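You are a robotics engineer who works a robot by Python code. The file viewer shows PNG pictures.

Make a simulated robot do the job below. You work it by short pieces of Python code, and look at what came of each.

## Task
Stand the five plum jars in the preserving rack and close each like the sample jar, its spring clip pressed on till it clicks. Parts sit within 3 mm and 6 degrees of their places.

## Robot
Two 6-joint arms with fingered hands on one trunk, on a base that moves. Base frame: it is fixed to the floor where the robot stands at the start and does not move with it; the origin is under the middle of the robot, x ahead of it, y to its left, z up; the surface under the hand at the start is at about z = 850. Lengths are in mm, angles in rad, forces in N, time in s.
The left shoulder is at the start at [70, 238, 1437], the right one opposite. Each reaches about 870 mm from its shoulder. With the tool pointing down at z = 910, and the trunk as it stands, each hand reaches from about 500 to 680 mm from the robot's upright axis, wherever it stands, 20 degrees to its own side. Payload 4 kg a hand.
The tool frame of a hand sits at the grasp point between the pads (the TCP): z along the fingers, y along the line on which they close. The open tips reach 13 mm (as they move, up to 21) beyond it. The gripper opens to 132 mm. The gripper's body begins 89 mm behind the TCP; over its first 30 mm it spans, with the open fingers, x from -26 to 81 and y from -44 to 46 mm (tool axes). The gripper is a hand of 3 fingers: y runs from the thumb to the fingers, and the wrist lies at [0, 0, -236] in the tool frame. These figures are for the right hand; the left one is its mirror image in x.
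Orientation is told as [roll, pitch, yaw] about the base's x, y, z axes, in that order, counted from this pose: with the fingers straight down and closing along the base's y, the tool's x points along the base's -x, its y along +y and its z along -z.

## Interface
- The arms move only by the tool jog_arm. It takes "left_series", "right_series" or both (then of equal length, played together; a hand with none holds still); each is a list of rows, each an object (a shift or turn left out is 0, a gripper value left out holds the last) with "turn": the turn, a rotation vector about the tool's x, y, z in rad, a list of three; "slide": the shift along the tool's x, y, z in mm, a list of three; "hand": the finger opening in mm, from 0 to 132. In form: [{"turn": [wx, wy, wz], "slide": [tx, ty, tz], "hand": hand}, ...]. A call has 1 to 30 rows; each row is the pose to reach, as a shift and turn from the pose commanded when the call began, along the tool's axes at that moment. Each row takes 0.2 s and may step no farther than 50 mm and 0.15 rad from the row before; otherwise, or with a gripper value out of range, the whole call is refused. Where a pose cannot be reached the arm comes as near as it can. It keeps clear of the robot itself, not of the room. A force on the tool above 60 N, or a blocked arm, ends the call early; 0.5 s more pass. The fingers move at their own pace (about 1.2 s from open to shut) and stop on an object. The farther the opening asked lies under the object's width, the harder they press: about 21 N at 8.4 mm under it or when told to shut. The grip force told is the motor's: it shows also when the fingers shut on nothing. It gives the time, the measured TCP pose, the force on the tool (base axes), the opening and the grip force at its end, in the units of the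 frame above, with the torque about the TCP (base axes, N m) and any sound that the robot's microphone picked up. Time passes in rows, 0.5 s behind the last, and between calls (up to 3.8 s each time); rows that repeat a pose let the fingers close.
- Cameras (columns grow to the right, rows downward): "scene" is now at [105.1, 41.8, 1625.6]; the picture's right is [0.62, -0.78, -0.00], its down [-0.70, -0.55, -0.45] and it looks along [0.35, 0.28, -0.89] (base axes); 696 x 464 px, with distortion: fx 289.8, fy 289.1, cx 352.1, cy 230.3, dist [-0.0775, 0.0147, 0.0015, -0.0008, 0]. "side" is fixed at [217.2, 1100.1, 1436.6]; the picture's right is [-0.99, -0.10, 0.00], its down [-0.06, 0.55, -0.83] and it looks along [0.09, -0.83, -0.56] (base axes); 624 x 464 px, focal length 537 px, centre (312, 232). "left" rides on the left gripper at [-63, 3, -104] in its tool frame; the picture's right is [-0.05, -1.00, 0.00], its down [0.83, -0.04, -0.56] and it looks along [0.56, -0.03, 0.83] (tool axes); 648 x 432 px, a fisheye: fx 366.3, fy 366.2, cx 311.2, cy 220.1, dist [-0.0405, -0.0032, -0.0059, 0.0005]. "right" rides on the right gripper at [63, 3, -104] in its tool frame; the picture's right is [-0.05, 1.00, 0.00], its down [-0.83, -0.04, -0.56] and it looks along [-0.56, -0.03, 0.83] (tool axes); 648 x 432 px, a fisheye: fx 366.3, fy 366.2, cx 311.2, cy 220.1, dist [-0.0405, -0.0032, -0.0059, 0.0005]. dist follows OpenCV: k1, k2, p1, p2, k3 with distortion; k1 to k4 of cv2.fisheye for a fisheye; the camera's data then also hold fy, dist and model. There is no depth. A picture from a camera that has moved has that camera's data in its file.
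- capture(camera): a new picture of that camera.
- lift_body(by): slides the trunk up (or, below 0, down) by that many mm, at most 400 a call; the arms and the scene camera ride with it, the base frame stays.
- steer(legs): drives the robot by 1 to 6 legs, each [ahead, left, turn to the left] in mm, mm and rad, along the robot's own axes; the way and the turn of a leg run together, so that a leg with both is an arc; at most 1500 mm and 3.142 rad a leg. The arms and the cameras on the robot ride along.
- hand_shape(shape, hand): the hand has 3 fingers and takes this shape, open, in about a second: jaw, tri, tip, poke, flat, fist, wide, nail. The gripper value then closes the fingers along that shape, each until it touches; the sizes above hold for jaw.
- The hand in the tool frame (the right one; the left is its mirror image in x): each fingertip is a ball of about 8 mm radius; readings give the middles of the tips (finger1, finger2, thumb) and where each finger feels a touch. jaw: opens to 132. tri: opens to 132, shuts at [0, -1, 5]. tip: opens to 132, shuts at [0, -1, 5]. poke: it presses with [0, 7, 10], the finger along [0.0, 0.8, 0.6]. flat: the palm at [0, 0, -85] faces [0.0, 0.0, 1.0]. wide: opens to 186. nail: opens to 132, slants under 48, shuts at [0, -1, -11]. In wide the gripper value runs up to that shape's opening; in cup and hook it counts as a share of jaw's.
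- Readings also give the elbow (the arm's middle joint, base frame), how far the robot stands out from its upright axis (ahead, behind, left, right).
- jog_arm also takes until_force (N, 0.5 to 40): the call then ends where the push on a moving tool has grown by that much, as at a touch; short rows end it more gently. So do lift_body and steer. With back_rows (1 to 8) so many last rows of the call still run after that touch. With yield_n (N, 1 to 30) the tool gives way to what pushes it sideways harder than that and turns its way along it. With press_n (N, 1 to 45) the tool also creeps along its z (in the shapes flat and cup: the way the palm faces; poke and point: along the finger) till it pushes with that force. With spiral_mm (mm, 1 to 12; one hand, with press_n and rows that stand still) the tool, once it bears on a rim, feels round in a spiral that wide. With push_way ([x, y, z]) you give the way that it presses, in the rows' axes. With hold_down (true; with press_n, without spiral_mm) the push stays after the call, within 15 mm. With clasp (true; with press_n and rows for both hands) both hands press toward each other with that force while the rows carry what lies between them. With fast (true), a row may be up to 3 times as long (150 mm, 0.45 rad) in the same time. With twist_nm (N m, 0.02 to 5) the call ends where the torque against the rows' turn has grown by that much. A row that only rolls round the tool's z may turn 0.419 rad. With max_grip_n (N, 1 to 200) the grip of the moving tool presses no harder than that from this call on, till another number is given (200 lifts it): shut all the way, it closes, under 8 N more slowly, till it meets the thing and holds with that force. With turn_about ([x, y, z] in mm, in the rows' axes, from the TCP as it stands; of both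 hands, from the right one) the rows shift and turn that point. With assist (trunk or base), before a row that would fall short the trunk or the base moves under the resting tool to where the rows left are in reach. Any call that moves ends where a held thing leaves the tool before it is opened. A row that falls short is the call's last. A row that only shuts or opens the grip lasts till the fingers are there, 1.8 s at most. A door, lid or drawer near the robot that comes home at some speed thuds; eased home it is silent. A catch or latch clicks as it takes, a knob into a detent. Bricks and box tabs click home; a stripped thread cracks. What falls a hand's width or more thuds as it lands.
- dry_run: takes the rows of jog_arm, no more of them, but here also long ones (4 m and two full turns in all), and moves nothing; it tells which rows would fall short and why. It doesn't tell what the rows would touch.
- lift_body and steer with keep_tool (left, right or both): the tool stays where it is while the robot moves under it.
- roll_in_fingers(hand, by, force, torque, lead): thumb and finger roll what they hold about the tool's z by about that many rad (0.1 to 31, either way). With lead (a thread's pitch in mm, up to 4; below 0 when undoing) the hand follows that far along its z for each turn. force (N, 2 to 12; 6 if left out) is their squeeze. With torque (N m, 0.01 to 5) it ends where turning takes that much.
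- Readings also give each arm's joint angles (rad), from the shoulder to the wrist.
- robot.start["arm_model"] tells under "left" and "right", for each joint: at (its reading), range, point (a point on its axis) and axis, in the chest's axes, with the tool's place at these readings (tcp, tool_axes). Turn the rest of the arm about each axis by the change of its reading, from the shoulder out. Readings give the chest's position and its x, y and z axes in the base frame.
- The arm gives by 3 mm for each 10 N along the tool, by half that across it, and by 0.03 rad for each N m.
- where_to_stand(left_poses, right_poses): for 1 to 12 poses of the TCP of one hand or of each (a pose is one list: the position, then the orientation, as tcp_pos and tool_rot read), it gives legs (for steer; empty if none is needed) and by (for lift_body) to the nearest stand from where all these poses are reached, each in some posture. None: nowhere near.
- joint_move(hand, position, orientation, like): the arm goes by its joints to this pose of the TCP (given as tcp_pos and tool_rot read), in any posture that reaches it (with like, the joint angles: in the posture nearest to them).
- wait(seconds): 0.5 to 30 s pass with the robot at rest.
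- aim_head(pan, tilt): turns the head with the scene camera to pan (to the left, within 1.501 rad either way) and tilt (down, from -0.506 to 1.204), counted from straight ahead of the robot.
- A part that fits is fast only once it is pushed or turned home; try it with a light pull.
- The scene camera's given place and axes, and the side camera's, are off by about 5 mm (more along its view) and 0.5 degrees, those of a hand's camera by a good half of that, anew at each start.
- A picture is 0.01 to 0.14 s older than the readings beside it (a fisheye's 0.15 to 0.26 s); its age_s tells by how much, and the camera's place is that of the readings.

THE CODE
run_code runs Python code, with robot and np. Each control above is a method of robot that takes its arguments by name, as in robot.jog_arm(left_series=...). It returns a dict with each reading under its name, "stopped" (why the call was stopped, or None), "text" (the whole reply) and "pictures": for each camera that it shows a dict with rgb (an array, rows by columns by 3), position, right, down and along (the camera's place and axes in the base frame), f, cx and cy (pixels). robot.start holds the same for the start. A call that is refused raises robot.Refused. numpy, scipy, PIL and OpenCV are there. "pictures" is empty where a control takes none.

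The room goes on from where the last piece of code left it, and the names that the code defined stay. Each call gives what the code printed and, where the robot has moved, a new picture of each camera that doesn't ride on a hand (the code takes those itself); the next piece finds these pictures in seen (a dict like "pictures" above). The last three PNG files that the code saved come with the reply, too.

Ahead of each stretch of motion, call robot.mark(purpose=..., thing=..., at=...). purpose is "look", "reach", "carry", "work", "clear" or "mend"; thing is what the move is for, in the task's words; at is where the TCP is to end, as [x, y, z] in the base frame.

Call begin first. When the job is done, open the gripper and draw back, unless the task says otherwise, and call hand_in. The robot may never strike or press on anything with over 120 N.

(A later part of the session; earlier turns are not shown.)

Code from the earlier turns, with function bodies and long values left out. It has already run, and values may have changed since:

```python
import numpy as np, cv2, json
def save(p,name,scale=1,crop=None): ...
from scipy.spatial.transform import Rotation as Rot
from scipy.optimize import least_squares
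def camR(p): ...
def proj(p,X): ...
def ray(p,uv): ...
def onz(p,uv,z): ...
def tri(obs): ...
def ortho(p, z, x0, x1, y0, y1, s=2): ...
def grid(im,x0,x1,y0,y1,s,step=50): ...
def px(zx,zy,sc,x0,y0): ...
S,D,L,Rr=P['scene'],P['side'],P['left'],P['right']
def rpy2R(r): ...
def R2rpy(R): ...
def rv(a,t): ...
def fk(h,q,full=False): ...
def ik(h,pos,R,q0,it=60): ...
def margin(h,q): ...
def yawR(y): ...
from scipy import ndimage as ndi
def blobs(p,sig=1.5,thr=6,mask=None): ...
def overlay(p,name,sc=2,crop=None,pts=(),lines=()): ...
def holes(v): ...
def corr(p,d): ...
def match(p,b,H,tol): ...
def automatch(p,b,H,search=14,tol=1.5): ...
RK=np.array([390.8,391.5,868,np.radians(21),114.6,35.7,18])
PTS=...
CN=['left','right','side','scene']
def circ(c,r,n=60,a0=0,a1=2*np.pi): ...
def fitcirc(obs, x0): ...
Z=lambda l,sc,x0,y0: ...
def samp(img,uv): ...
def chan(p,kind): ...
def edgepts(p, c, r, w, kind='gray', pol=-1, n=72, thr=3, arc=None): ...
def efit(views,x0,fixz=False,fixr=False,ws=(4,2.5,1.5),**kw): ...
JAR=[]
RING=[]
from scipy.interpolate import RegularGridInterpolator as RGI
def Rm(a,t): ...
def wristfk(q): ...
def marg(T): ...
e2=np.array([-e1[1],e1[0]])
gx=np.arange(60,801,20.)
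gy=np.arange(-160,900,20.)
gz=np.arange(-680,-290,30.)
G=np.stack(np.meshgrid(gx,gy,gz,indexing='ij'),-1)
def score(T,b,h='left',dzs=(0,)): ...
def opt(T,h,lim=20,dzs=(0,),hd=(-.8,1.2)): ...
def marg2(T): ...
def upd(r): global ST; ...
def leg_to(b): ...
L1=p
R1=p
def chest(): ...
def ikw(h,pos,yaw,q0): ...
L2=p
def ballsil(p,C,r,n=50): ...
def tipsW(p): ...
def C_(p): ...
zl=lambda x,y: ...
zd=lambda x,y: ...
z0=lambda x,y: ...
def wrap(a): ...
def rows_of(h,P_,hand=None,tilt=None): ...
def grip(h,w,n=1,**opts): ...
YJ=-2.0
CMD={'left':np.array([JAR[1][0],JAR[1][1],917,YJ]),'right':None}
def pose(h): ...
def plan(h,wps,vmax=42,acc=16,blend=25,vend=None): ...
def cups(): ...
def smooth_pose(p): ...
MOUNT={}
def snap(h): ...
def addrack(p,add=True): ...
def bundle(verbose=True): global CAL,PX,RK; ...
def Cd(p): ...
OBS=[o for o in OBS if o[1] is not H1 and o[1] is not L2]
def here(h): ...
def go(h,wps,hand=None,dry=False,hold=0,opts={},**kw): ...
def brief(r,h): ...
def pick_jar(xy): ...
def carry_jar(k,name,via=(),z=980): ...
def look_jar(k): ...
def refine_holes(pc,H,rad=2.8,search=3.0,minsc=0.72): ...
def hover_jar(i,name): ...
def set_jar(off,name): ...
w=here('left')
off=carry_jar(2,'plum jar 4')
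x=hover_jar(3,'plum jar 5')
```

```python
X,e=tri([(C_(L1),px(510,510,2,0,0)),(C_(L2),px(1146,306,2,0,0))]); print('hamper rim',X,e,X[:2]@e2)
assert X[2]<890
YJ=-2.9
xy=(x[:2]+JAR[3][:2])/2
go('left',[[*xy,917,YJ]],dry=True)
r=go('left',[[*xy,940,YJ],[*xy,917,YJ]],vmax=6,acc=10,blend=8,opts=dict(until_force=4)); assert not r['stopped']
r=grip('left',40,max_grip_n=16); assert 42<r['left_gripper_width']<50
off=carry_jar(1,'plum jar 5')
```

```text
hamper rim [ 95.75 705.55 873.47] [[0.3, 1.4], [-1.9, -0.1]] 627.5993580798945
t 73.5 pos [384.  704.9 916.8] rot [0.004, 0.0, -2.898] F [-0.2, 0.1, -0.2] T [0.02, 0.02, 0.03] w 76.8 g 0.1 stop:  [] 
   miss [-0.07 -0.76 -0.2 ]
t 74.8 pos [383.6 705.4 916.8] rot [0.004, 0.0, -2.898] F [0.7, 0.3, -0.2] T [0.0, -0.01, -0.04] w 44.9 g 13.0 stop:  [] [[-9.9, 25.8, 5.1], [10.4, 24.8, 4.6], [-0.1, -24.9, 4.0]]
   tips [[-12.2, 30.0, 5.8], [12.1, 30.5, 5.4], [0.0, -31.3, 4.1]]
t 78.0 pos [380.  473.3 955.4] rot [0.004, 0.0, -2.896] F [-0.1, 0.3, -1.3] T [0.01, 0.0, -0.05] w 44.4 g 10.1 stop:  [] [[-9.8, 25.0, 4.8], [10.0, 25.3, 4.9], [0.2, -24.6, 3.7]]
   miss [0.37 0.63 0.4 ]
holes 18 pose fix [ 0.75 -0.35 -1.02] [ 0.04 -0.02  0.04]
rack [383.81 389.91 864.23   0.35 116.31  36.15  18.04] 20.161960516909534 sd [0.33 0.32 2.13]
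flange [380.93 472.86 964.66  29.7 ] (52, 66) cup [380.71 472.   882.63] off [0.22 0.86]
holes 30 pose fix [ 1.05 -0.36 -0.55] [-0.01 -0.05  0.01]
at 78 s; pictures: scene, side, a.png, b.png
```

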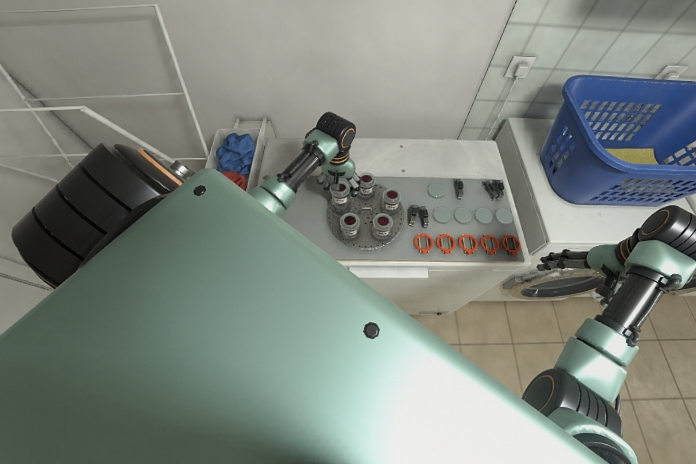

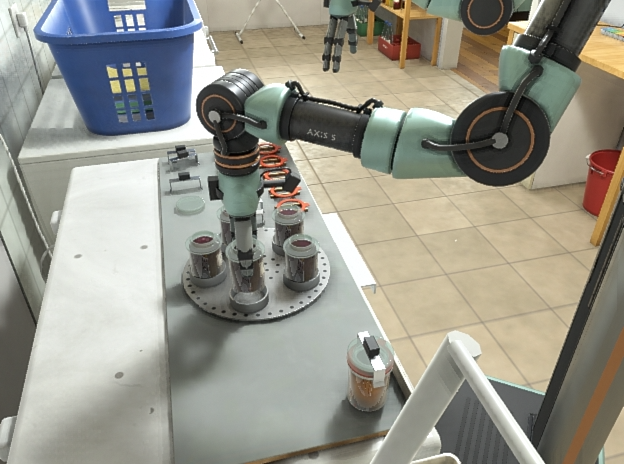

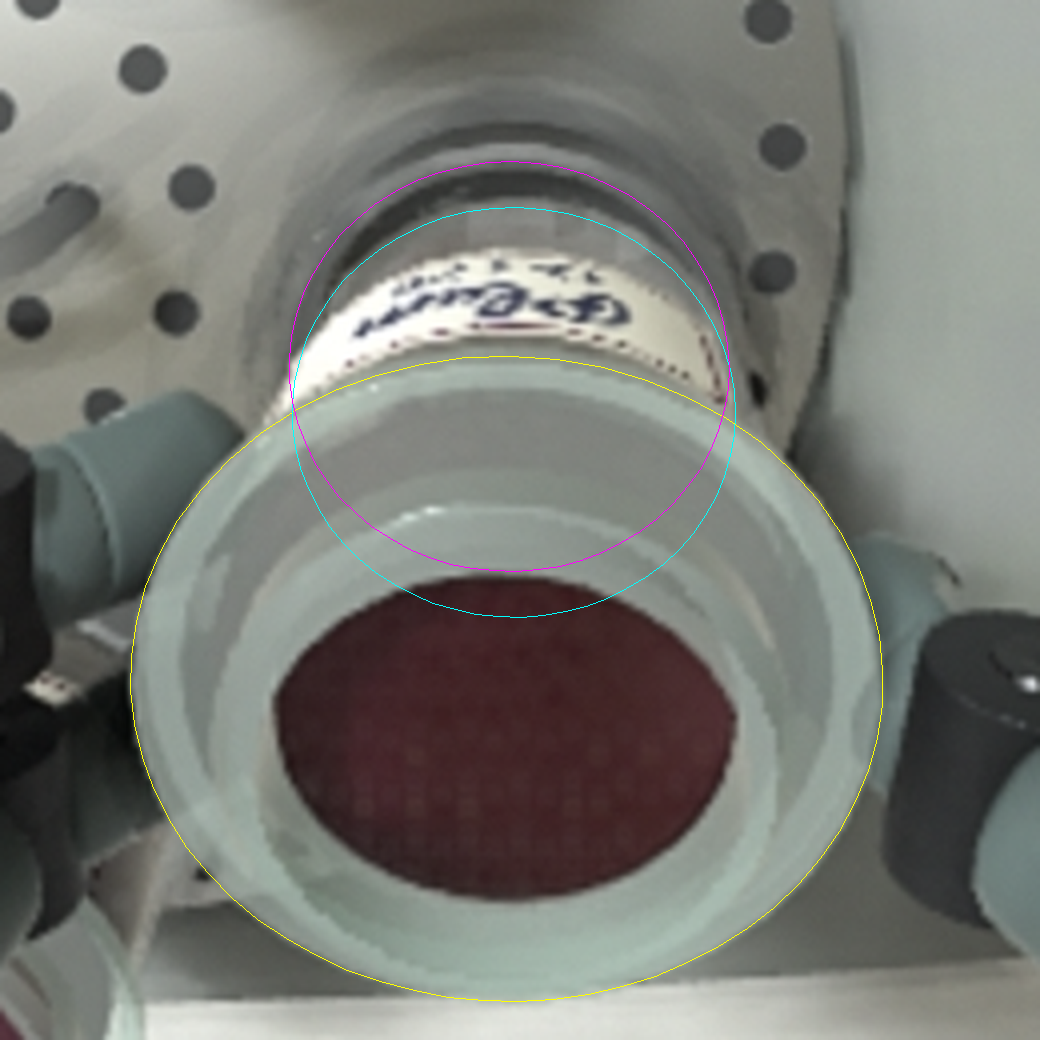

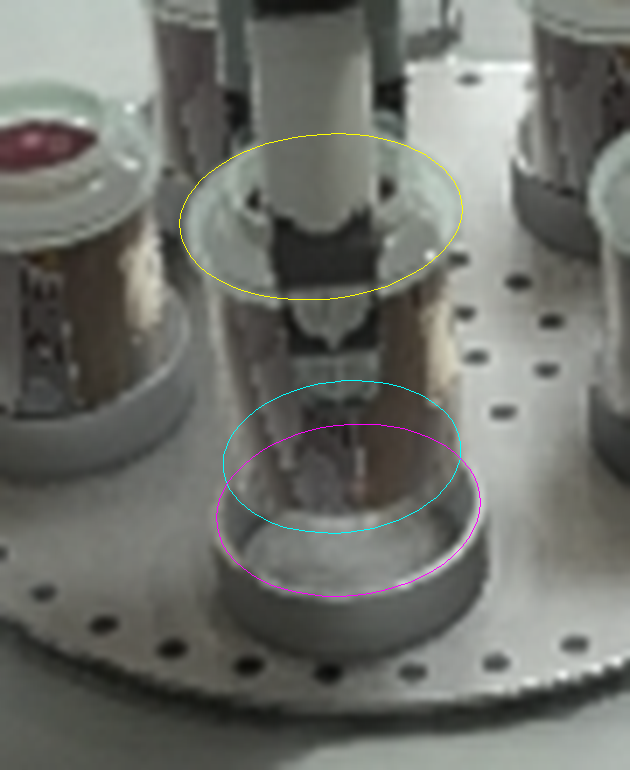

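```python
w=here('left'); w[:2]-=0.6*off
robot.mark(purpose='carry',thing='plum jar 5',at=[w[0],w[1],925])
r=go('left',[[w[0],w[1],w[2]-5,YJ],[w[0],w[1],920.5,YJ]],vmax=5,acc=10,vend=2.5,blend=2,opts=dict(until_force=4))
assert (r['stopped'] or r['left_ft_force'][2]>0) and r['left_tcp_pos'][2]<928, 'not seated'
robot.mark(purpose='clear',thing='plum jar 5',at=[312,518,1050])
grip('left',76); w=here('left')
W=[[w[0],w[1],995,YJ],[312,518,1050,YJ]]
go('left',W,dry=True); r=go('left',W,vmax=36,acc=9,blend=25)
p=snap('left'); addrack(p); bundle(False); LP=p; save(p,'a.png',2)
CT=[[*c[:2],z] for c in cups() for z in (935,1000)]+[[*r_[:2],z] for r_ in (RING[0],RING[4]) for z in (868,915)]+[[x,y,z] for x,y in ((542,-34),(557,199)) for z in (868,915)]+[[636,0,892],[636,0,940],[432,244,892]]
for lim in (0,):
    for dzs in ((0,),(-20,0,20)): b=opt(CT,'right',lim,dzs); print(score(CT,b,'right').round(2))
```

```text
t 80.4 pos [380.9 471.5 925.5] rot [0.004, 0.0, -2.898] F [0.2, -0.4, -0.4] T [-0.02, -0.01, 0.02] w 44.5 g 10.7 stop: stopped in row 9 (left hand): the force on the tool changed by as much as w [] [[-9.7, 24.5, 4.8], [9.5, 24.7, 5.7], [0.0, -25.4, 4.3]]
t 82.2 pos [379.  474.4 923.7] rot [0.004, 0.002, -2.898] F [0.1, 0.3, -0.6] T [0.01, 0.0, 0.02] w 76.0 g 0.1 stop:  [] 
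   tips [[-12.8, 45.4, 4.9], [12.1, 46.5, 5.6], [0.5, -47.2, 3.7]]
t 84.4 pos [ 313.1  516.5 1050. ] rot [-0.006, -0.001, -2.896] F [-0.2, -0.2, -0.3] T [-0.04, -0.01, 0.0] w 76.0 g 0.1 stop:  [] 
   miss [ 1.1 -1.5  0. ]
holes 23 pose fix [-0.62  0.87  2.56] [ 0.04  0.05 -0.02]
rack [383.72 390.05 864.21   0.35 116.36  36.17  18.07] 20.24818954930643 sd [0.32 0.31 2.15]
right 0 (0,) mat frame [-64.02 117.8    0.93  44.43] xy [-101.15   88.  ] 0.123
[0.13 0.31 0.12 0.24 0.16 0.12 0.31 0.12 0.39 0.19 0.54 0.4  0.44 0.16 0.5  0.47 0.22 0.4  0.12 0.3  0.49]
right 0 (-20, 0, 20) mat frame [-77.58 113.82   0.95  34.97] xy [-112.46   79.53] 0.16
[ 0.08  0.28  0.08  0.25  0.19  0.15  0.3   0.1   0.38  0.18  0.51  0.38  0.43 -1.41  0.5   0.44  0.19  0.37  0.1   0.27  0.47]
at 84 s; pictures: scene, side, a.png
```

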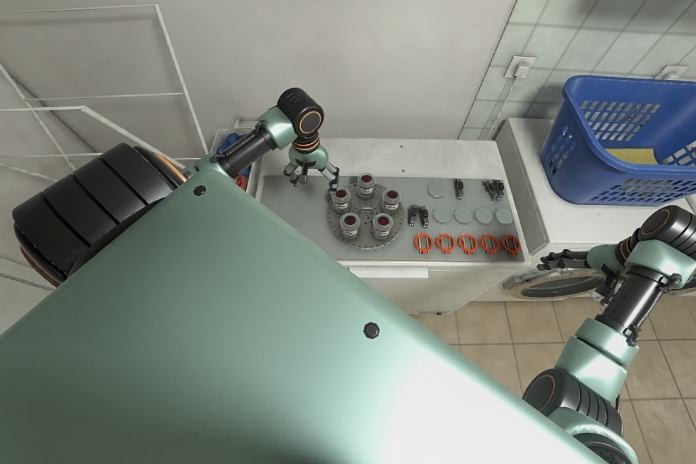

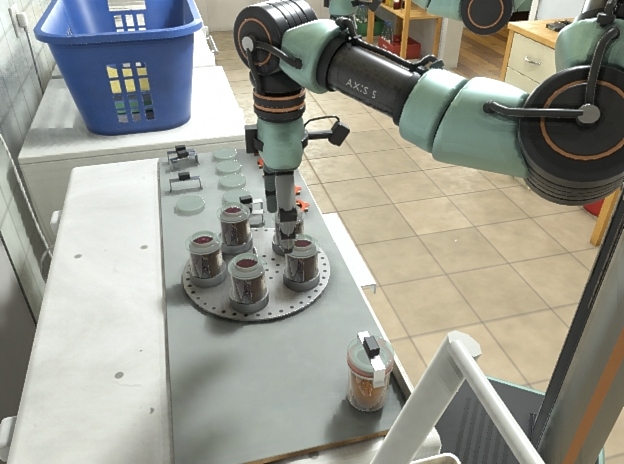

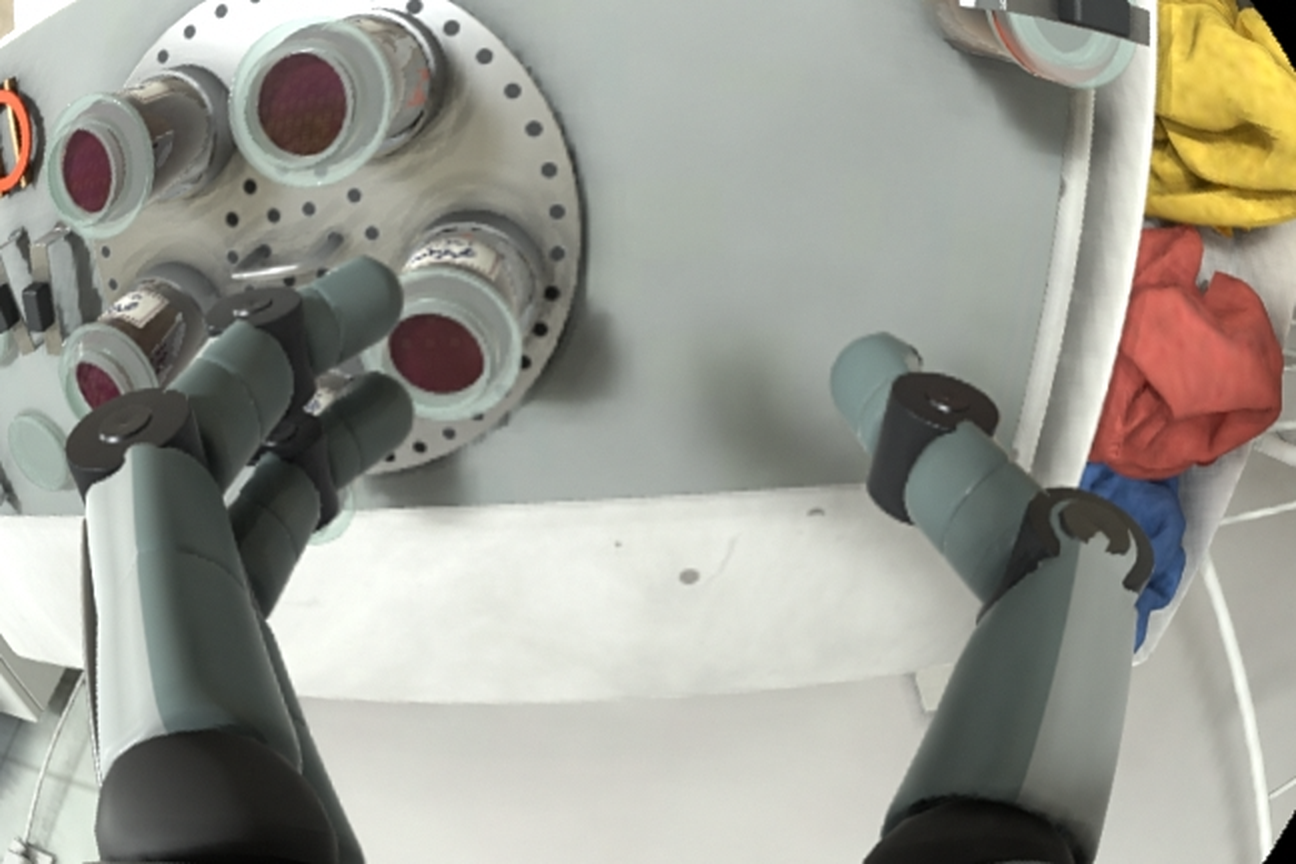

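```python
_,M_,q_=marg(G.reshape(-1,3)); m0=marg(G.reshape(-1,3))[0]
MG=RGI((gx,gy,gz),np.minimum(m0,(1.35-q_[:,1])*0.7).reshape(G.shape[:3]))
cp=cups()
TR=[[*c[:2],z] for c in cp for z in (938,972)]+[[*r_[:2],z] for r_ in (RING[0],RING[4]) for z in (868,900)]
TL=[[*c[:2],z] for c in cp for z in (944,980)]+[[x,y,z] for x,y in ((542,-34),(557,199),(470,160)) for z in (868,905)]
TC=[[*c[:2],z] for c in cp for z in (955,1000)]+[[636,0,892],[636,0,940],[432,244,892],[432,244,940]]
for nm,T in (('rings',TR),('lids',TL),('clips',TC),('lids+clips',TL+TC),('all',TR+TL+TC)):
    print(nm); b=opt(T,'right',30,(0,),(0.2,1.3)); print(score(T,b,'right').round(2))
def qof(T,b):
    T=np.array(T,float); c,s=np.cos(b[2]),np.sin(b[2]); d=T[:,:2]-b[:2]
    Q=np.c_[d[:,0]*c+d[:,1]*s,-(-d[:,0]*s+d[:,1]*c),T[:,2]-1434-b[3]]; m_,M,q=marg(Q); return np.c_[Q,q,M.min(1),M.argmin(1)]
print(qof(TR+TL[10:]+TC,b))
```

```text
rings
right 30 (0,) mat frame [-65.39 314.11   0.72  49.94] xy [-171.04  271.45] 0.229
[0.25 0.33 0.33 0.32 0.3  0.23 0.33 0.23 0.42 0.32 0.6  0.56 0.23 0.23]
lids
right 30 (0,) mat frame [-58.84 214.53   0.93  49.93] xy [-130.11  180.44] 0.2
[0.38 0.34 0.38 0.3  0.3  0.2  0.31 0.2  0.38 0.28 0.24 0.2  0.2  0.35 0.49 0.43]
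clips
right 30 (0,) mat frame [-92.62  52.3    1.2   49.79] xy [-105.06   16.63] 0.16
[0.18 0.31 0.16 0.29 0.35 0.21 0.29 0.16 0.39 0.26 0.16 0.16 0.57 0.46]
lids+clips
right 30 (0,) mat frame [-83.3   76.74   1.11  49.76] xy [-104.86   42.79] 0.143
[0.16 0.27 0.14 0.26 0.32 0.26 0.31 0.2  0.4  0.29 0.27 0.14 0.23 0.37 0.54 0.48 0.19 0.3  0.18 0.3  0.32 0.2  0.28 0.14 0.37 0.24 0.15 0.2  0.55
 0.42]
all
right 30 (0,) mat frame [-63.5  115.89   0.93  46.54] xy [-100.     86.39] 0.121
[0.13 0.24 0.12 0.21 0.16 0.14 0.3  0.22 0.39 0.28 0.54 0.45 0.27 0.12 0.15 0.26 0.14 0.23 0.15 0.13 0.29 0.19 0.37 0.26 0.35 0.26 0.21 0.36 0.62
 0.54 0.18 0.31 0.17 0.24 0.15 0.12 0.27 0.13 0.33 0.2  0.12 0.27 0.5  0.35]
[[ 600.47  253.49 -542.54    0.69    0.03    0.72    0.13    3.  ]
 [ 600.47  253.49 -508.54    0.66    0.03    0.89    0.24    3.  ]
 [ 595.87  156.98 -542.54    0.69   -0.14    0.71    0.12    3.  ]
 [ 595.87  156.98 -508.54    0.65   -0.15    0.88    0.23    3.  ]
 [ 502.66  131.53 -542.54    0.3    -0.24    1.29    0.16    1.  ]
 [ 502.66  131.53 -508.54    0.3    -0.26    1.4     0.14    1.  ]
 [ 449.66  212.31 -542.54    0.11   -0.07    1.57    0.32    5.  ]
 [ 449.66  212.31 -508.54    0.12   -0.08    1.67    0.21    5.  ]
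 [ 510.11  287.69 -542.54    0.31    0.12    1.3     0.39    5.  ]
 [ 510.11  287.69 -508.54    0.31    0.13    1.41    0.28    5.  ]
 [ 350.75  302.72 -612.54   -0.18    0.2     1.64    0.54    5.  ]
 [ 350.75  302.72 -580.54   -0.2     0.23    1.76    0.45    5.  ]
 [ 200.12  533.67 -612.54   -0.7     0.97    1.54    0.45    0.  ]
 [ 200.12  533.67 -580.54   -0.84    1.16    1.65    0.31    0.  ]
 [ 284.9   587.79 -612.54   -0.27    0.86    1.19    0.51    3.  ]
 [ 284.9   587.79 -575.54   -0.39    0.98    1.34    0.52    2.  ]
 [ 481.16  461.32 -612.54    0.37    0.42    0.85    0.21    3.  ]
 [ 481.16  461.32 -575.54    0.32    0.46    1.04    0.36    3.  ]
 [ 398.08  414.55 -612.54   -0.      0.44    1.35    0.63    5.  ]
 [ 398.08  414.55 -575.54   -0.03    0.49    1.49    0.54    5.  ]
 [ 600.47  253.49 -525.54    0.67    0.03    0.81    0.19    3.  ]
 [ 600.47  253.49 -480.54    0.65    0.03    0.99    0.32    3.  ]
 [ 595.87  156.98 -525.54    0.67   -0.14    0.8     0.18    3.  ]
 [ 595.87  156.98 -480.54    0.64   -0.15    0.98    0.25    1.  ]
 [ 502.66  131.53 -525.54    0.3    -0.25    1.35    0.15    1.  ]
 [ 502.66  131.53 -480.54    0.31   -0.28    1.47    0.12    1.  ]
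 [ 449.66  212.31 -525.54    0.12   -0.07    1.62    0.27    5.  ]
 [ 449.66  212.31 -480.54    0.14   -0.08    1.74    0.13    5.  ]
 [ 510.11  287.69 -525.54    0.31    0.12    1.36    0.33    5.  ]
 [ 510.11  287.69 -480.54    0.32    0.14    1.48    0.2     5.  ]
 [ 368.12  643.15 -588.54    0.23    0.78    0.7     0.12    3.  ]
 [ 368.12  643.15 -540.54    0.09    0.89    0.96    0.3     3.  ]
 [ 443.03  334.06 -588.54    0.11    0.24    1.4     0.49    5.  ]
 [ 443.03  334.06 -540.54    0.1     0.28    1.56    0.35    5.  ]]
at 84 s; pictures: none, as the robot has not moved
```

```python
robot.mark(purpose='reach',thing='rubber rings',at=[414,380,1076])
r=upd(robot.steer(legs=[leg_to([-100,86,.93])])); brief(r,'right'); brief(r,'left'); print(r['robot x, y, heading'],r['chest position'],r['right_joint angles'])
CMD={'left':None,'right':None}
p=snap('right'); R2=p; I,U=addrack(p); overlay(p,'a.png',2,pts=U)
b=np.r_[r['robot x, y, heading'],46]; print(score(TR+TL+TC,b,'right').min())
```

```text
t 87.9 pos [ 417.5  371.8 1076.1] rot [-0.001, 0.001, 0.916] F [0.2, -0.4, 0.2] T [0.01, -0.01, 0.02] w 131.7 g 0.1 stop:  [] 
t 87.9 pos [-177.9  638.7 1050.7] rot [-0.005, -0.002, -1.684] F [-0.1, 0.0, 0.0] T [-0.01, 0.0, 0.02] w 76.0 g 0.1 stop:  [] 
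[-98.8, 85.0, 0.914] [-100.3, 87.4, 1482.3] [0.471, 0.0, 0.0, 1.527, -0.002, -1.998, -1.571]
holes 25 pose fix [ 0.56 -0.71  6.41] [ 0.11  0.01 -0.06]
0.08117573660868682
at 88 s; pictures: scene, side, a.png
```

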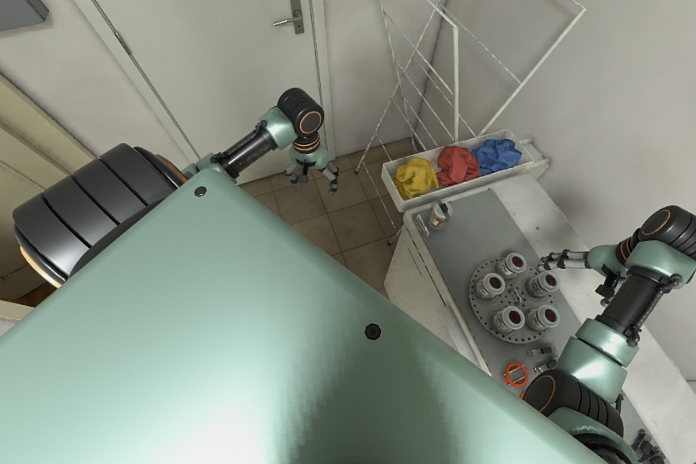

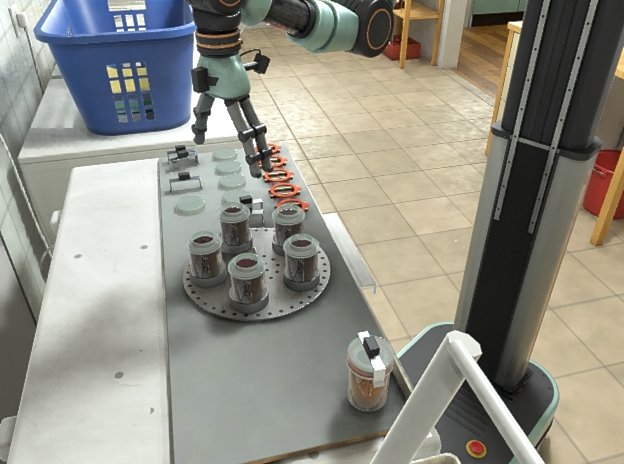

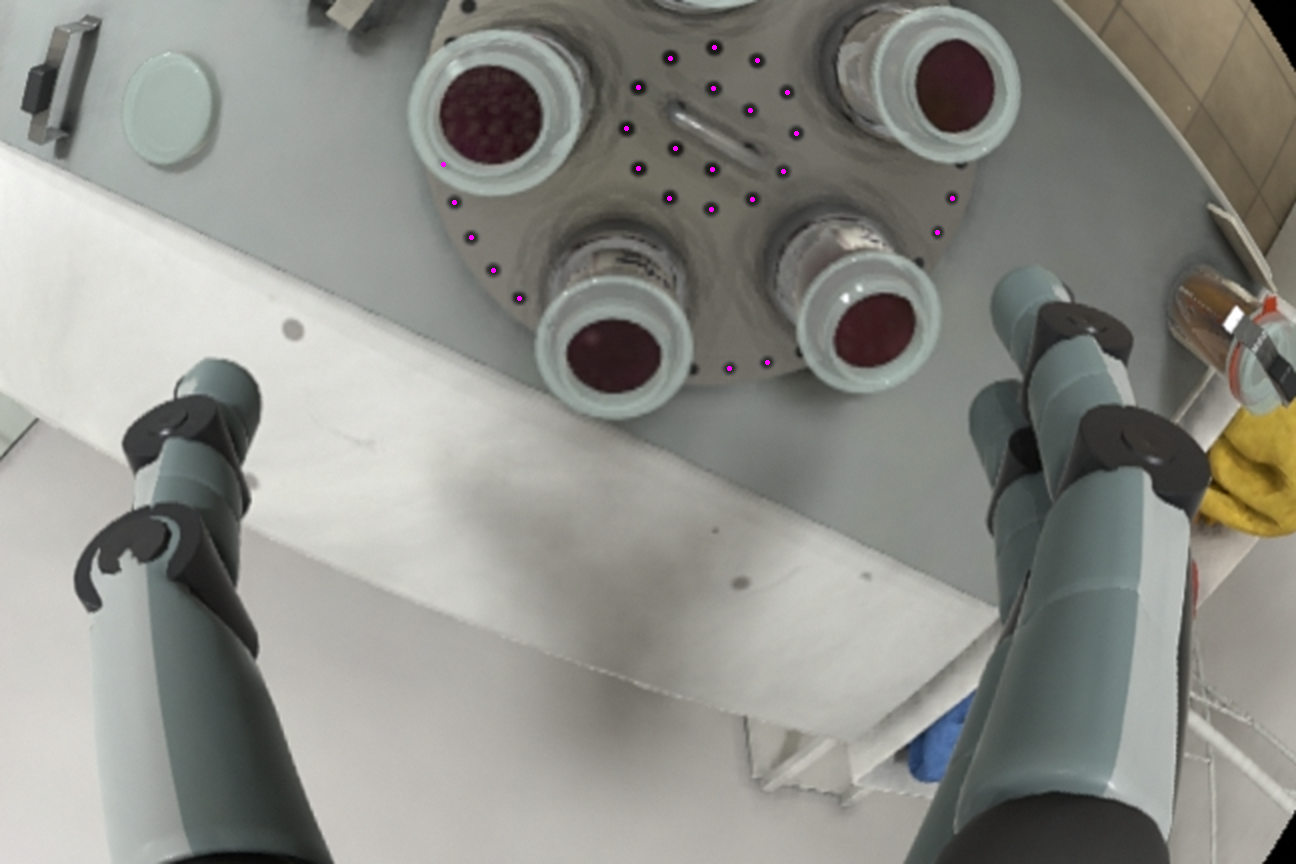

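```python
def tip_edges(pc,C,r,arc,w=7):
    # silhouette points of a ball, searched radially in the picture
    a=np.asarray(pc['rgb']).astype(float); imgs=[ndi.spline_filter(a[...,k],3) for k in range(3)]
    c=proj(pc,C); sil=ballsil(pc,C,r,73)[:-1]; out=[]
    for s in sil:
        d=s-c; n=d/np.linalg.norm(d); ang=np.degrees(np.arctan2(-n[1],n[0]))
        if not ((ang-arc[0])%360<(arc[1]-arc[0])%360): continue
        t=np.arange(-w,w+.01,.1); uv=s+t[:,None]*n
        g=np.sqrt(sum(ndi.gaussian_filter1d(samp(im,uv),4,order=1,mode='nearest')**2 for im in imgs)); j=g.argmax()
        if 3<j<len(t)-4 and g[j]>1.5: out.append(uv[j])
    return np.array(out)
def ballfit(pc,U):
    D_=ray(pc,U)@camR(pc).T; d0=D_.mean(0)
    f=lambda x:(np.arccos(np.clip(D_@np.r_[x[:2],1]/np.linalg.norm(np.r_[x[:2],1]),-1,1))-x[2])*366
    s=least_squares(f,[d0[0]/d0[2],d0[1]/d0[2]+.03,.058],loss='cauchy',f_scale=.4,x_scale=.01); d=np.r_[s.x[:2],1]; d/=np.linalg.norm(d)
    return d,s.x[2],(abs(s.fun)<.6).mean()
TIPOBS=[]
for h,ps,tips,arcs in (('right',[Rr,R1,R2],[[12,74,5],[-12,74,5],[0,-75,4]],[(60,230),(75,215),(-50,120)]),('left',[L,L1,L2],[[-12,74,5],[12,74,5],[0,-75,4]],[(-50,120),(-35,105),(60,230)])):
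    for T,arc in zip(tips,arcs):
        Us=[]
        for p in ps:
            pc=C_(p); Cw=p['tcp']+rpy2R(p['rot'])@np.array(T,float); Us.append(tip_edges(pc,Cw,8.5,arc))
        U=np.concatenate([u for u in Us if len(u)]); d,rho,qq=ballfit(pc,U); mp,mR=MOUNT[h]; dist=np.linalg.norm(np.array(T)-mp)
        print(h,T,'r',round(dist*np.sin(rho),2),'inl',round(qq,2),len(U),'nominal miss (cam xyz)',d*dist-mR@(np.array(T)-mp))
        TIPOBS.append((h,np.array(T,float),d,U))
overlay(R2,'a.png',6,(470,120,560,240),pts=np.concatenate([t[3] for t in TIPOBS[:2]])); overlay(R2,'b.png',6,(60,160,150,240),pts=TIPOBS[2][3])
```

```text
right [12, 74, 5] r 8.2 inl 0.85 91 nominal miss (cam xyz) [ 0.93 -2.57 -1.09]
right [-12, 74, 5] r 8.46 inl 0.77 84 nominal miss (cam xyz) [ 1.37 -2.58 -0.84]
right [0, -75, 4] r 9.27 inl 0.93 99 nominal miss (cam xyz) [-3.3  -2.36 -2.11]
left [-12, 74, 5] r 7.92 inl 0.84 100 nominal miss (cam xyz) [ 0.02 -3.57 -0.69]
left [12, 74, 5] r 8.1 inl 0.72 82 nominal miss (cam xyz) [-0.5  -4.39 -0.4 ]
left [0, -75, 4] r 9.25 inl 0.67 100 nominal miss (cam xyz) [-0.34 -4.84 -0.05]
at 88 s; pictures: a.png, b.png
```

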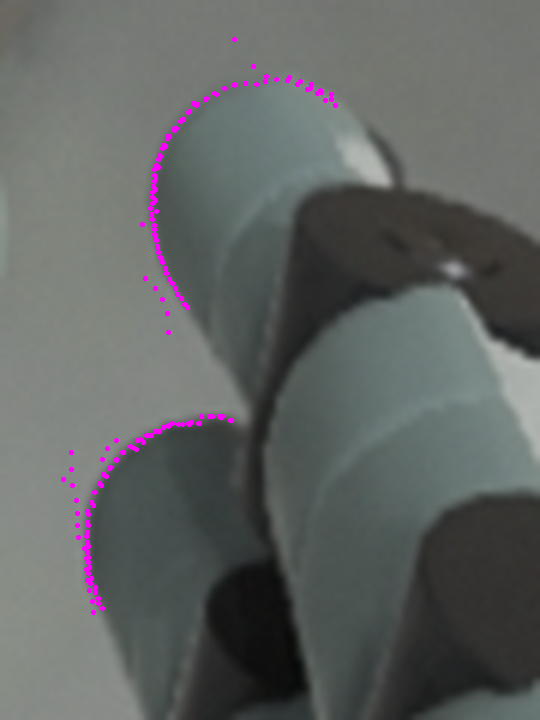

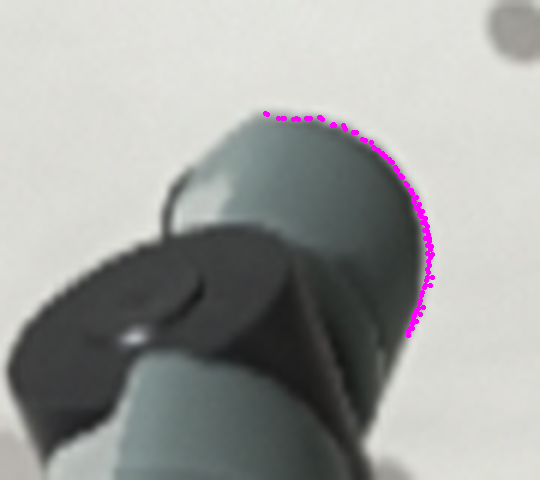

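```python
Dn=snap('side'); I1,U1=refine_holes(C_(Dn),holes(RK)); I0,U0=refine_holes(C_(D),holes(RK)); k,a,b_=np.intersect1d(I0,I1,return_indices=True)
dd=onz(C_(D),U1[b_],RK[2])-onz(C_(D),U0[a],RK[2]); print('rack shift since start',len(k),np.median(dd,0),dd.std(0))
for nm,rg in (('ring1',0),('ring5',4)):
    pc=C_(R1); g=efit([pc],[*RING[rg][:3],29.4],kind='red',fixr=True,ws=(7,4,2.5,1.5)); gi=efit([pc],[*g[:3],21.3],kind='red',pol=1,fixz=True); print(nm,g,gi,efit.q)
    PTS[nm].append(('right',R1,proj(pc,(g[:3]+gi[:3])/2)))
SGv={'left':(np.array([2.5,2.5,5]),.005),'right':(np.array([2.5,2.5,5]),.005),'side':(np.array([5,5,10.]),.009),'scene':(np.array([5,5,10.]),.009)}
from scipy.sparse import lil_matrix
def bundle(verbose=True):
    global RK,CAL,PX
    names=list(PTS); X0=[PX[n] for n in names]; n0=31+3*len(names)
    def unpack(x): return x[:7],{c:x[7+6*i:13+6*i] for i,c in enumerate(CN)},x[31:n0].reshape(-1,3),x[n0:].reshape(-1,6)
    def f(x):
        rk,cal,Xs,pp=unpack(x); H=holes(rk); r=[]
        for (c,p,I,U),d in zip(OBS,pp):
            r.append((proj(corr(p,cal[c]+d),H[I])-U).ravel()/0.25); r.append(d[:3]/(.9 if c!='side' else .05)); r.append(d[3:]/(.0015 if c!='side' else .0001))
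        for n,Xn in zip(names,Xs):
            for c,p,uv in PTS[n]: r.append((proj(corr(p,cal[c]),Xn)-uv)/1.2)
        for h,T,d,U in TIPOBS:
            mp,mR=MOUNT[h]; v=Rot.from_rotvec(cal[h][3:]).as_matrix().T@(mR@(T-mp)-cal[h][:3]); r.append((v-d*np.linalg.norm(v))/0.5)
        for c in CN: r.append(cal[c][:3]/SGv[c][0]); r.append(cal[c][3:]/SGv[c][1])
        return np.concatenate(r)
    x0=np.r_[RK,np.concatenate([CAL[c] for c in CN]),np.ravel(X0),np.concatenate([np.zeros(6)+o[1].get('d',0) for o in OBS])]
    s=least_squares(f,x0,loss='soft_l1',f_scale=2.5,x_scale='jac',max_nfev=20)
    RK,CAL,Xs,pp=unpack(s.x); PX=dict(zip(names,Xs))
    for o,d in zip(OBS,pp): o[1]['d']=d
    sd=np.sqrt(np.diag(np.linalg.inv(s.jac.T@s.jac)))
    print('rack',RK,np.degrees(RK[3]),'sd',sd[:3])
    if verbose:
        for i,c in enumerate(CN): print(c,CAL[c][:3],np.degrees(CAL[c][3:]),'sd',sd[7+6*i:10+6*i],np.degrees(sd[10+6*i:13+6*i]))
        for (c,p,I,U),d in zip(OBS,pp): print(' ',c,len(I),'rms',np.sqrt(np.mean((proj(corr(p,CAL[c]+d),holes(RK)[I])-U)**2)).round(2),d[:3],np.degrees(d[3:]))
        print({n:PX[n] for n in names})
R2['d']=np.zeros(6); CAL['right']=np.array([1,2.5,5,0,0,0.])
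bundle()
```

```text
rack shift since start 30 [ 0.   -0.03  0.  ] [0.42 0.58 0.  ]
ring1 [350.24 184.18 875.57  29.4 ] [350.44 184.09 875.57  21.04] (60, 72)
ring5 [447.08 -72.27 872.95  29.4 ] [447.11 -72.4  872.95  21.56] (64, 72)
rack [383.78 390.05 865.36   0.36 116.42  36.18  18.08] 20.36682985146787 sd [0.38 0.37 0.74]
left [ 0.83  4.   -0.24] [-0.26 -0.08  0.35] sd [0.34 0.3  0.48] [0.05 0.06 0.08]
right [1.36 2.04 5.3 ] [-0.04 -0.02 -0.09] sd [0.52 0.47 0.52] [0.16 0.13 0.1 ]
side [-0.29  1.76 -0.55] [-0.5   0.15 -0.04] sd [1.65 1.49 1.79] [0.08 0.1  0.07]
scene [ 2.55  0.09 -0.65] [-0.33 -0.02  0.13] sd [2.47 2.53 1.92] [0.17 0.16 0.11]
  side 42 rms 0.12 [ 0. -0. -0.] [0. 0. 0.]
  scene 42 rms 0.15 [-0.01  0.2  -0.18] [-0.01 -0.02  0.01]
  scene 46 rms 0.17 [-0.04 -0.06  0.19] [-0.01 -0.    0.  ]
  left 47 rms 0.15 [-0.07 -0.3  -0.02] [-0.02  0.01  0.  ]
  left 31 rms 0.14 [0.27 0.63 0.06] [-0.04 -0.02  0.04]
  left 20 rms 0.23 [-0.7   0.89 -2.4 ] [-0.01 -0.03 -0.02]
  left 15 rms 0.11 [-0.39 -0.24 -0.15] [ 0.01  0.01 -0.01]
  left 17 rms 0.14 [ 0.41 -0.03  0.53] [-0.01 -0.02 -0.03]
  left 17 rms 0.17 [ 0.82 -0.19  0.28] [0.04 0.   0.01]
  left 18 rms 0.24 [ 0.91 -0.39 -1.08] [ 0.02 -0.01  0.03]
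  left 23 rms 0.15 [-0.23  0.25  1.8 ] [ 0.01  0.06 -0.02]
  right 25 rms 0.09 [-0.87 -0.16  1.01] [-0.   -0.03 -0.02]
{'ring1': array([352.91, 188.51, 868.26]), 'ring5': array([449.46, -71.09, 868.33]), 'ring3': array([400.69,  57.91, 867.52]), 'lid4': array([542.05, -36.51, 866.6 ]), 'lid3': array([518.19,  28.07, 866.44]), 'lidA': array([557.03, 197.65, 868.11])}
at 88 s; pictures: none, as the robot has not moved
```

```python
Dn=Cd(snap('side')); Lc=Cd(L); Dc=Cd(D); Sc=Cd(S); R2c=Cd(R2); LPc=Cd(LP); R1c=C_(R1); Rc=C_(Rr)
JR=[]
for k,c in enumerate(cups()):
    vs=[R2c,Dn]+([LPc] if k!=0 else [])
    x=efit(vs,[c[0],c[1],933,29.6],pol=0,ws=(3,2,1.2)); JR.append(x); print('jar',k,x,efit.q,x[:2]-c[:2])
for k in range(5):
    x=efit([Lc,Dc,Sc]+([R1c] if k!=2 else []),[*RING[k][:3],29.4],kind='red'); xi=efit([Lc,Dc,Sc]+([R1c] if k!=2 else []),[*x[:3],21.3],kind='red',pol=1); RING[k]=np.r_[(x[:3]+xi[:3])/2,x[3]]; print('ring',x,xi)
LID=[]
for g in ((470,158),(494,93.5),(518,29),(542,-36),(557,197.5)):
    x=efit([Lc,Dc,Sc],[*g,867,29.5],kind='green',ws=(4,3,2),thr=1.5); LID.append(x); print('lid',x,efit.q)
for nm,o in (('1',[(Dc,px(728,570,8,155,135)),(Lc,px(217,545,6,450,0)),(Sc,px(184,283,8,345,190))]),('2',[(Dc,px(727,492,8,155,135)),(Lc,px(360,540,6,450,0)),(Sc,px(272,315,8,345,190))]),('3',[(Dc,px(232,305,8,155,135)),(Sc,px(686,160,8,345,190))]),('4',[(Dc,px(218,135,8,155,135)),(Sc,px(975,250,8,345,190))]),('5',[(Dc,px(200,92,8,155,135)),(Sc,px(1058,266,8,345,190))])):
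    print('knob',nm,tri(o)[0])
overlay(R2c,'a.png',3,(190,0,530,220),lines=[proj(R2c,circ(x,x[3])) for x in JR])
grid(ortho(Sc,884,380,700,-70,300,3.2),380,700,-70,300,3.2).save('b.png')
grid(ortho(Lc,884,380,500,170,290,8),380,500,170,290,8,20).save('c.png')
```

```text
jar 0 [462.22 419.19 931.8   29.6 ] (89, 116) [1.35 0.52]
jar 1 [379.85 472.53 932.23  29.41] (98, 159) [-0.53  0.31]
jar 2 [304.09 411.35 935.57  28.97] (155, 191) [-0.49 -0.86]
jar 3 [338.12 320.73 931.06  29.68] (66, 99) [-0.11 -0.85]
jar 4 [434.59 324.9  931.44  29.41] (122, 162) [-0.23 -0.68]
ring [352.01 187.72 868.68  29.43] [352.01 187.77 868.05  21.28]
ring [376.07 123.08 868.91  29.5 ] [376.28 122.9  868.67  21.44]
ring [399.87  58.01 868.55  29.61] [399.94  57.72 867.95  21.09]
ring [424.29  -6.34 869.48  29.41] [424.56  -6.28 869.46  21.4 ]
ring [448.4  -70.99 869.77  29.29] [448.76 -71.01 869.36  21.23]
lid [470.51 156.51 867.02  29.23] (71, 168)
lid [494.24  92.6  865.78  29.26] (55, 151)
lid [517.84  28.07 866.92  29.35] (49, 136)
lid [542.99 -37.3  866.07  29.96] (55, 145)
lid [559.01 196.56 865.9   29.44] (42, 111)
knob 1 [431.8  243.09 897.46]
knob 2 [439.12 211.05 899.38]
knob 3 [586.86 128.83 899.21]
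knob 4 [622.2   26.18 897.02]
knob 5 [635.84  -1.13 896.75]
at 88 s; pictures: a.png, b.png, c.png
```

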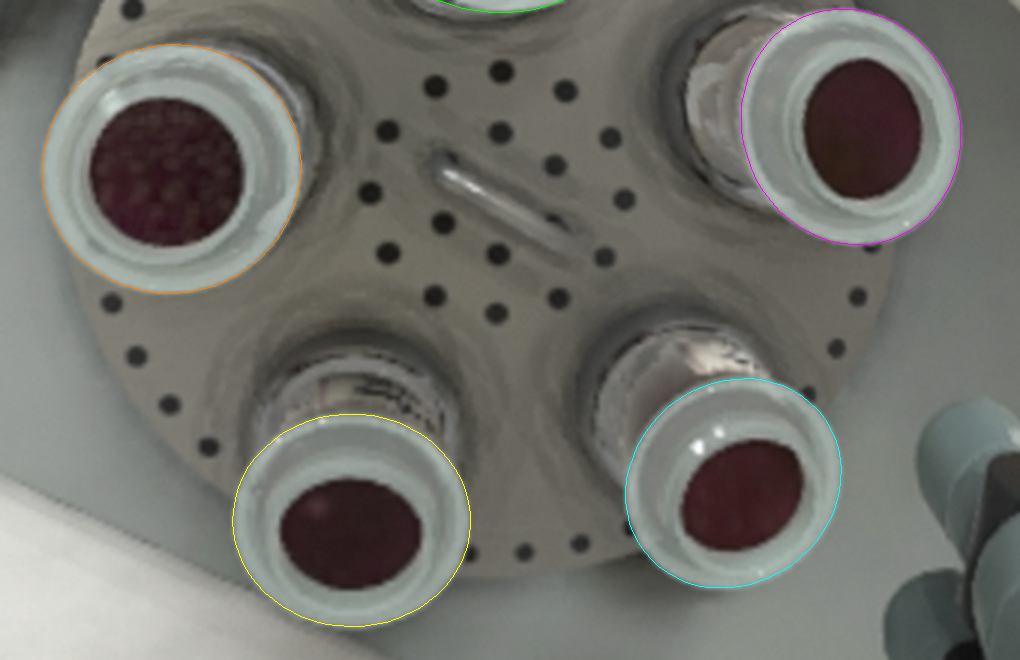

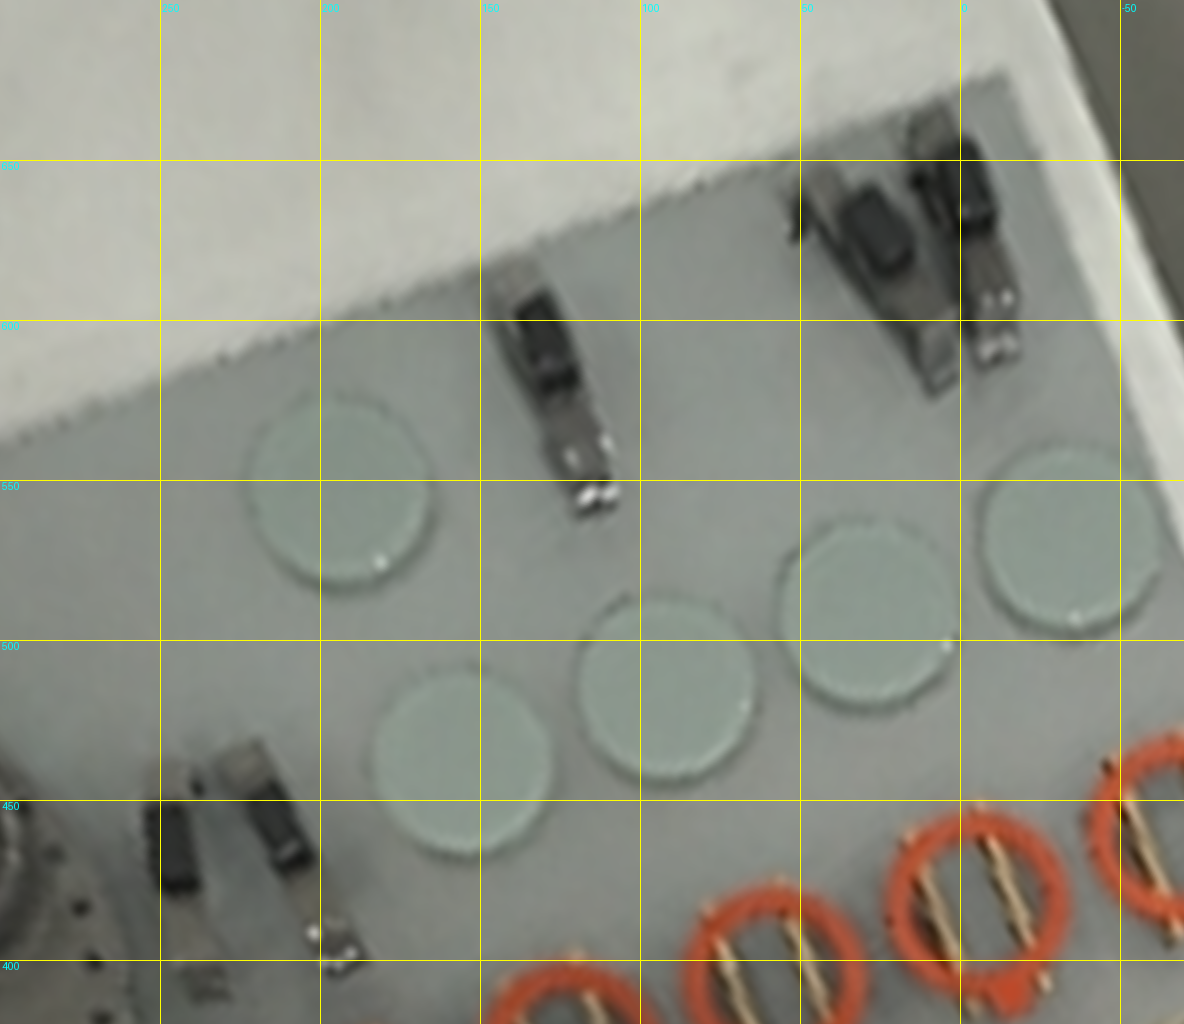

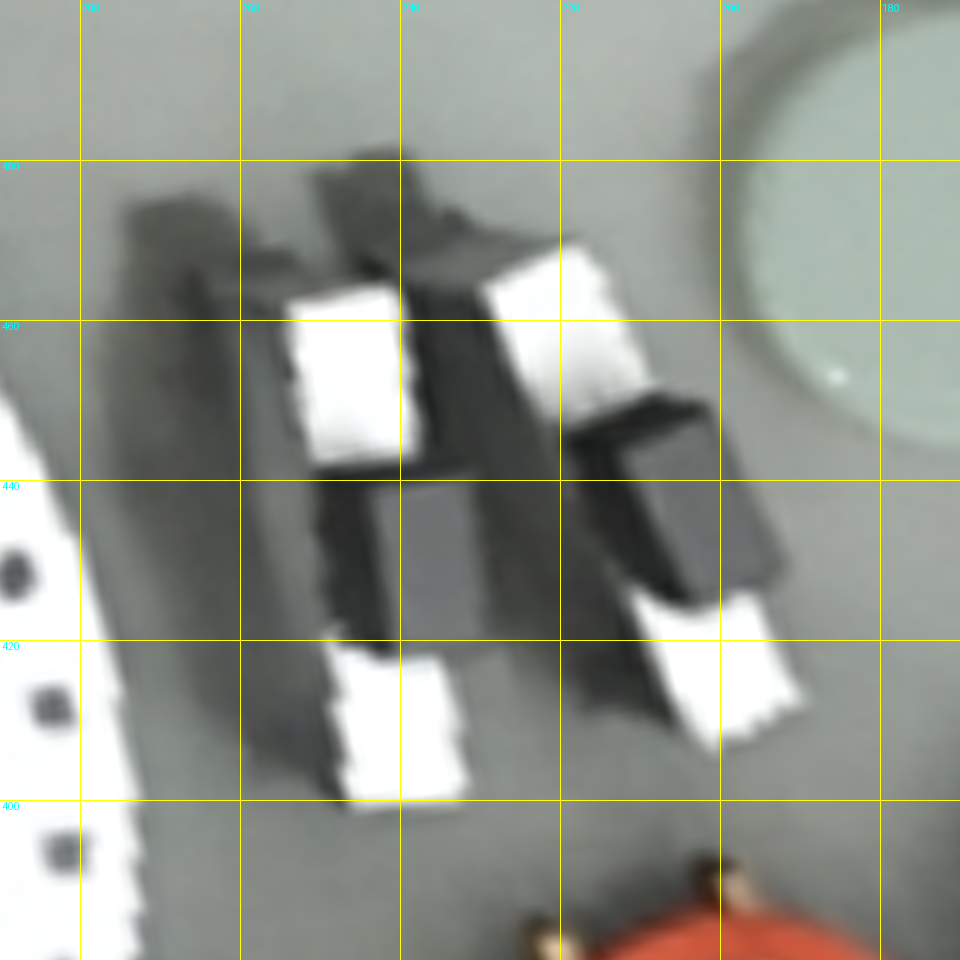

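```python
YR=0.967; g=RING[0]
CMD['right']=None
robot.mark(purpose='reach',thing='rubber ring 1',at=[g[0],g[1],871])
W=[[g[0],g[1]+20,1000,YR],[g[0],g[1],900,YR]]
go('right',W,dry=True)
r=go('right',W,hand=66,vmax=40,acc=10,vend=5,blend=60); print(r['right_fingertips'],r['right_joint angles'])
p=snap('right'); R3=p; pc=C_(p)
x=efit([pc],[*g[:3],29.4],kind='red',fixr=True); xi=efit([pc],[*x[:3],21.3],kind='red',pol=1,fixz=True); print(x,xi,efit.q)
overlay(pc,'a.png',2,lines=[proj(pc,circ(x,x[3]))]+[ballsil(pc,C,8) for C in tipsW(pc)])
```

```text
t 91.4 pos [353.7 185.1 901.5] rot [0.001, 0.004, 0.965] F [0.2, 0.3, -0.3] T [0.01, 0.0, 0.0] w 66.0 g 0.1 stop:  [] 
   miss [ 1.69 -2.64  1.5 ]
[[12.1, 41.8, 4.8], [-12.0, 41.4, 5.6], [0.0, -42.0, 3.8]] [-0.188, 0.213, 0.0, 1.758, 0.213, -1.566, -1.578]
[352.97 187.35 869.11  29.4 ] [352.84 186.94 869.11  21.91] (71, 72)
at 91 s; pictures: scene, side, a.png
```

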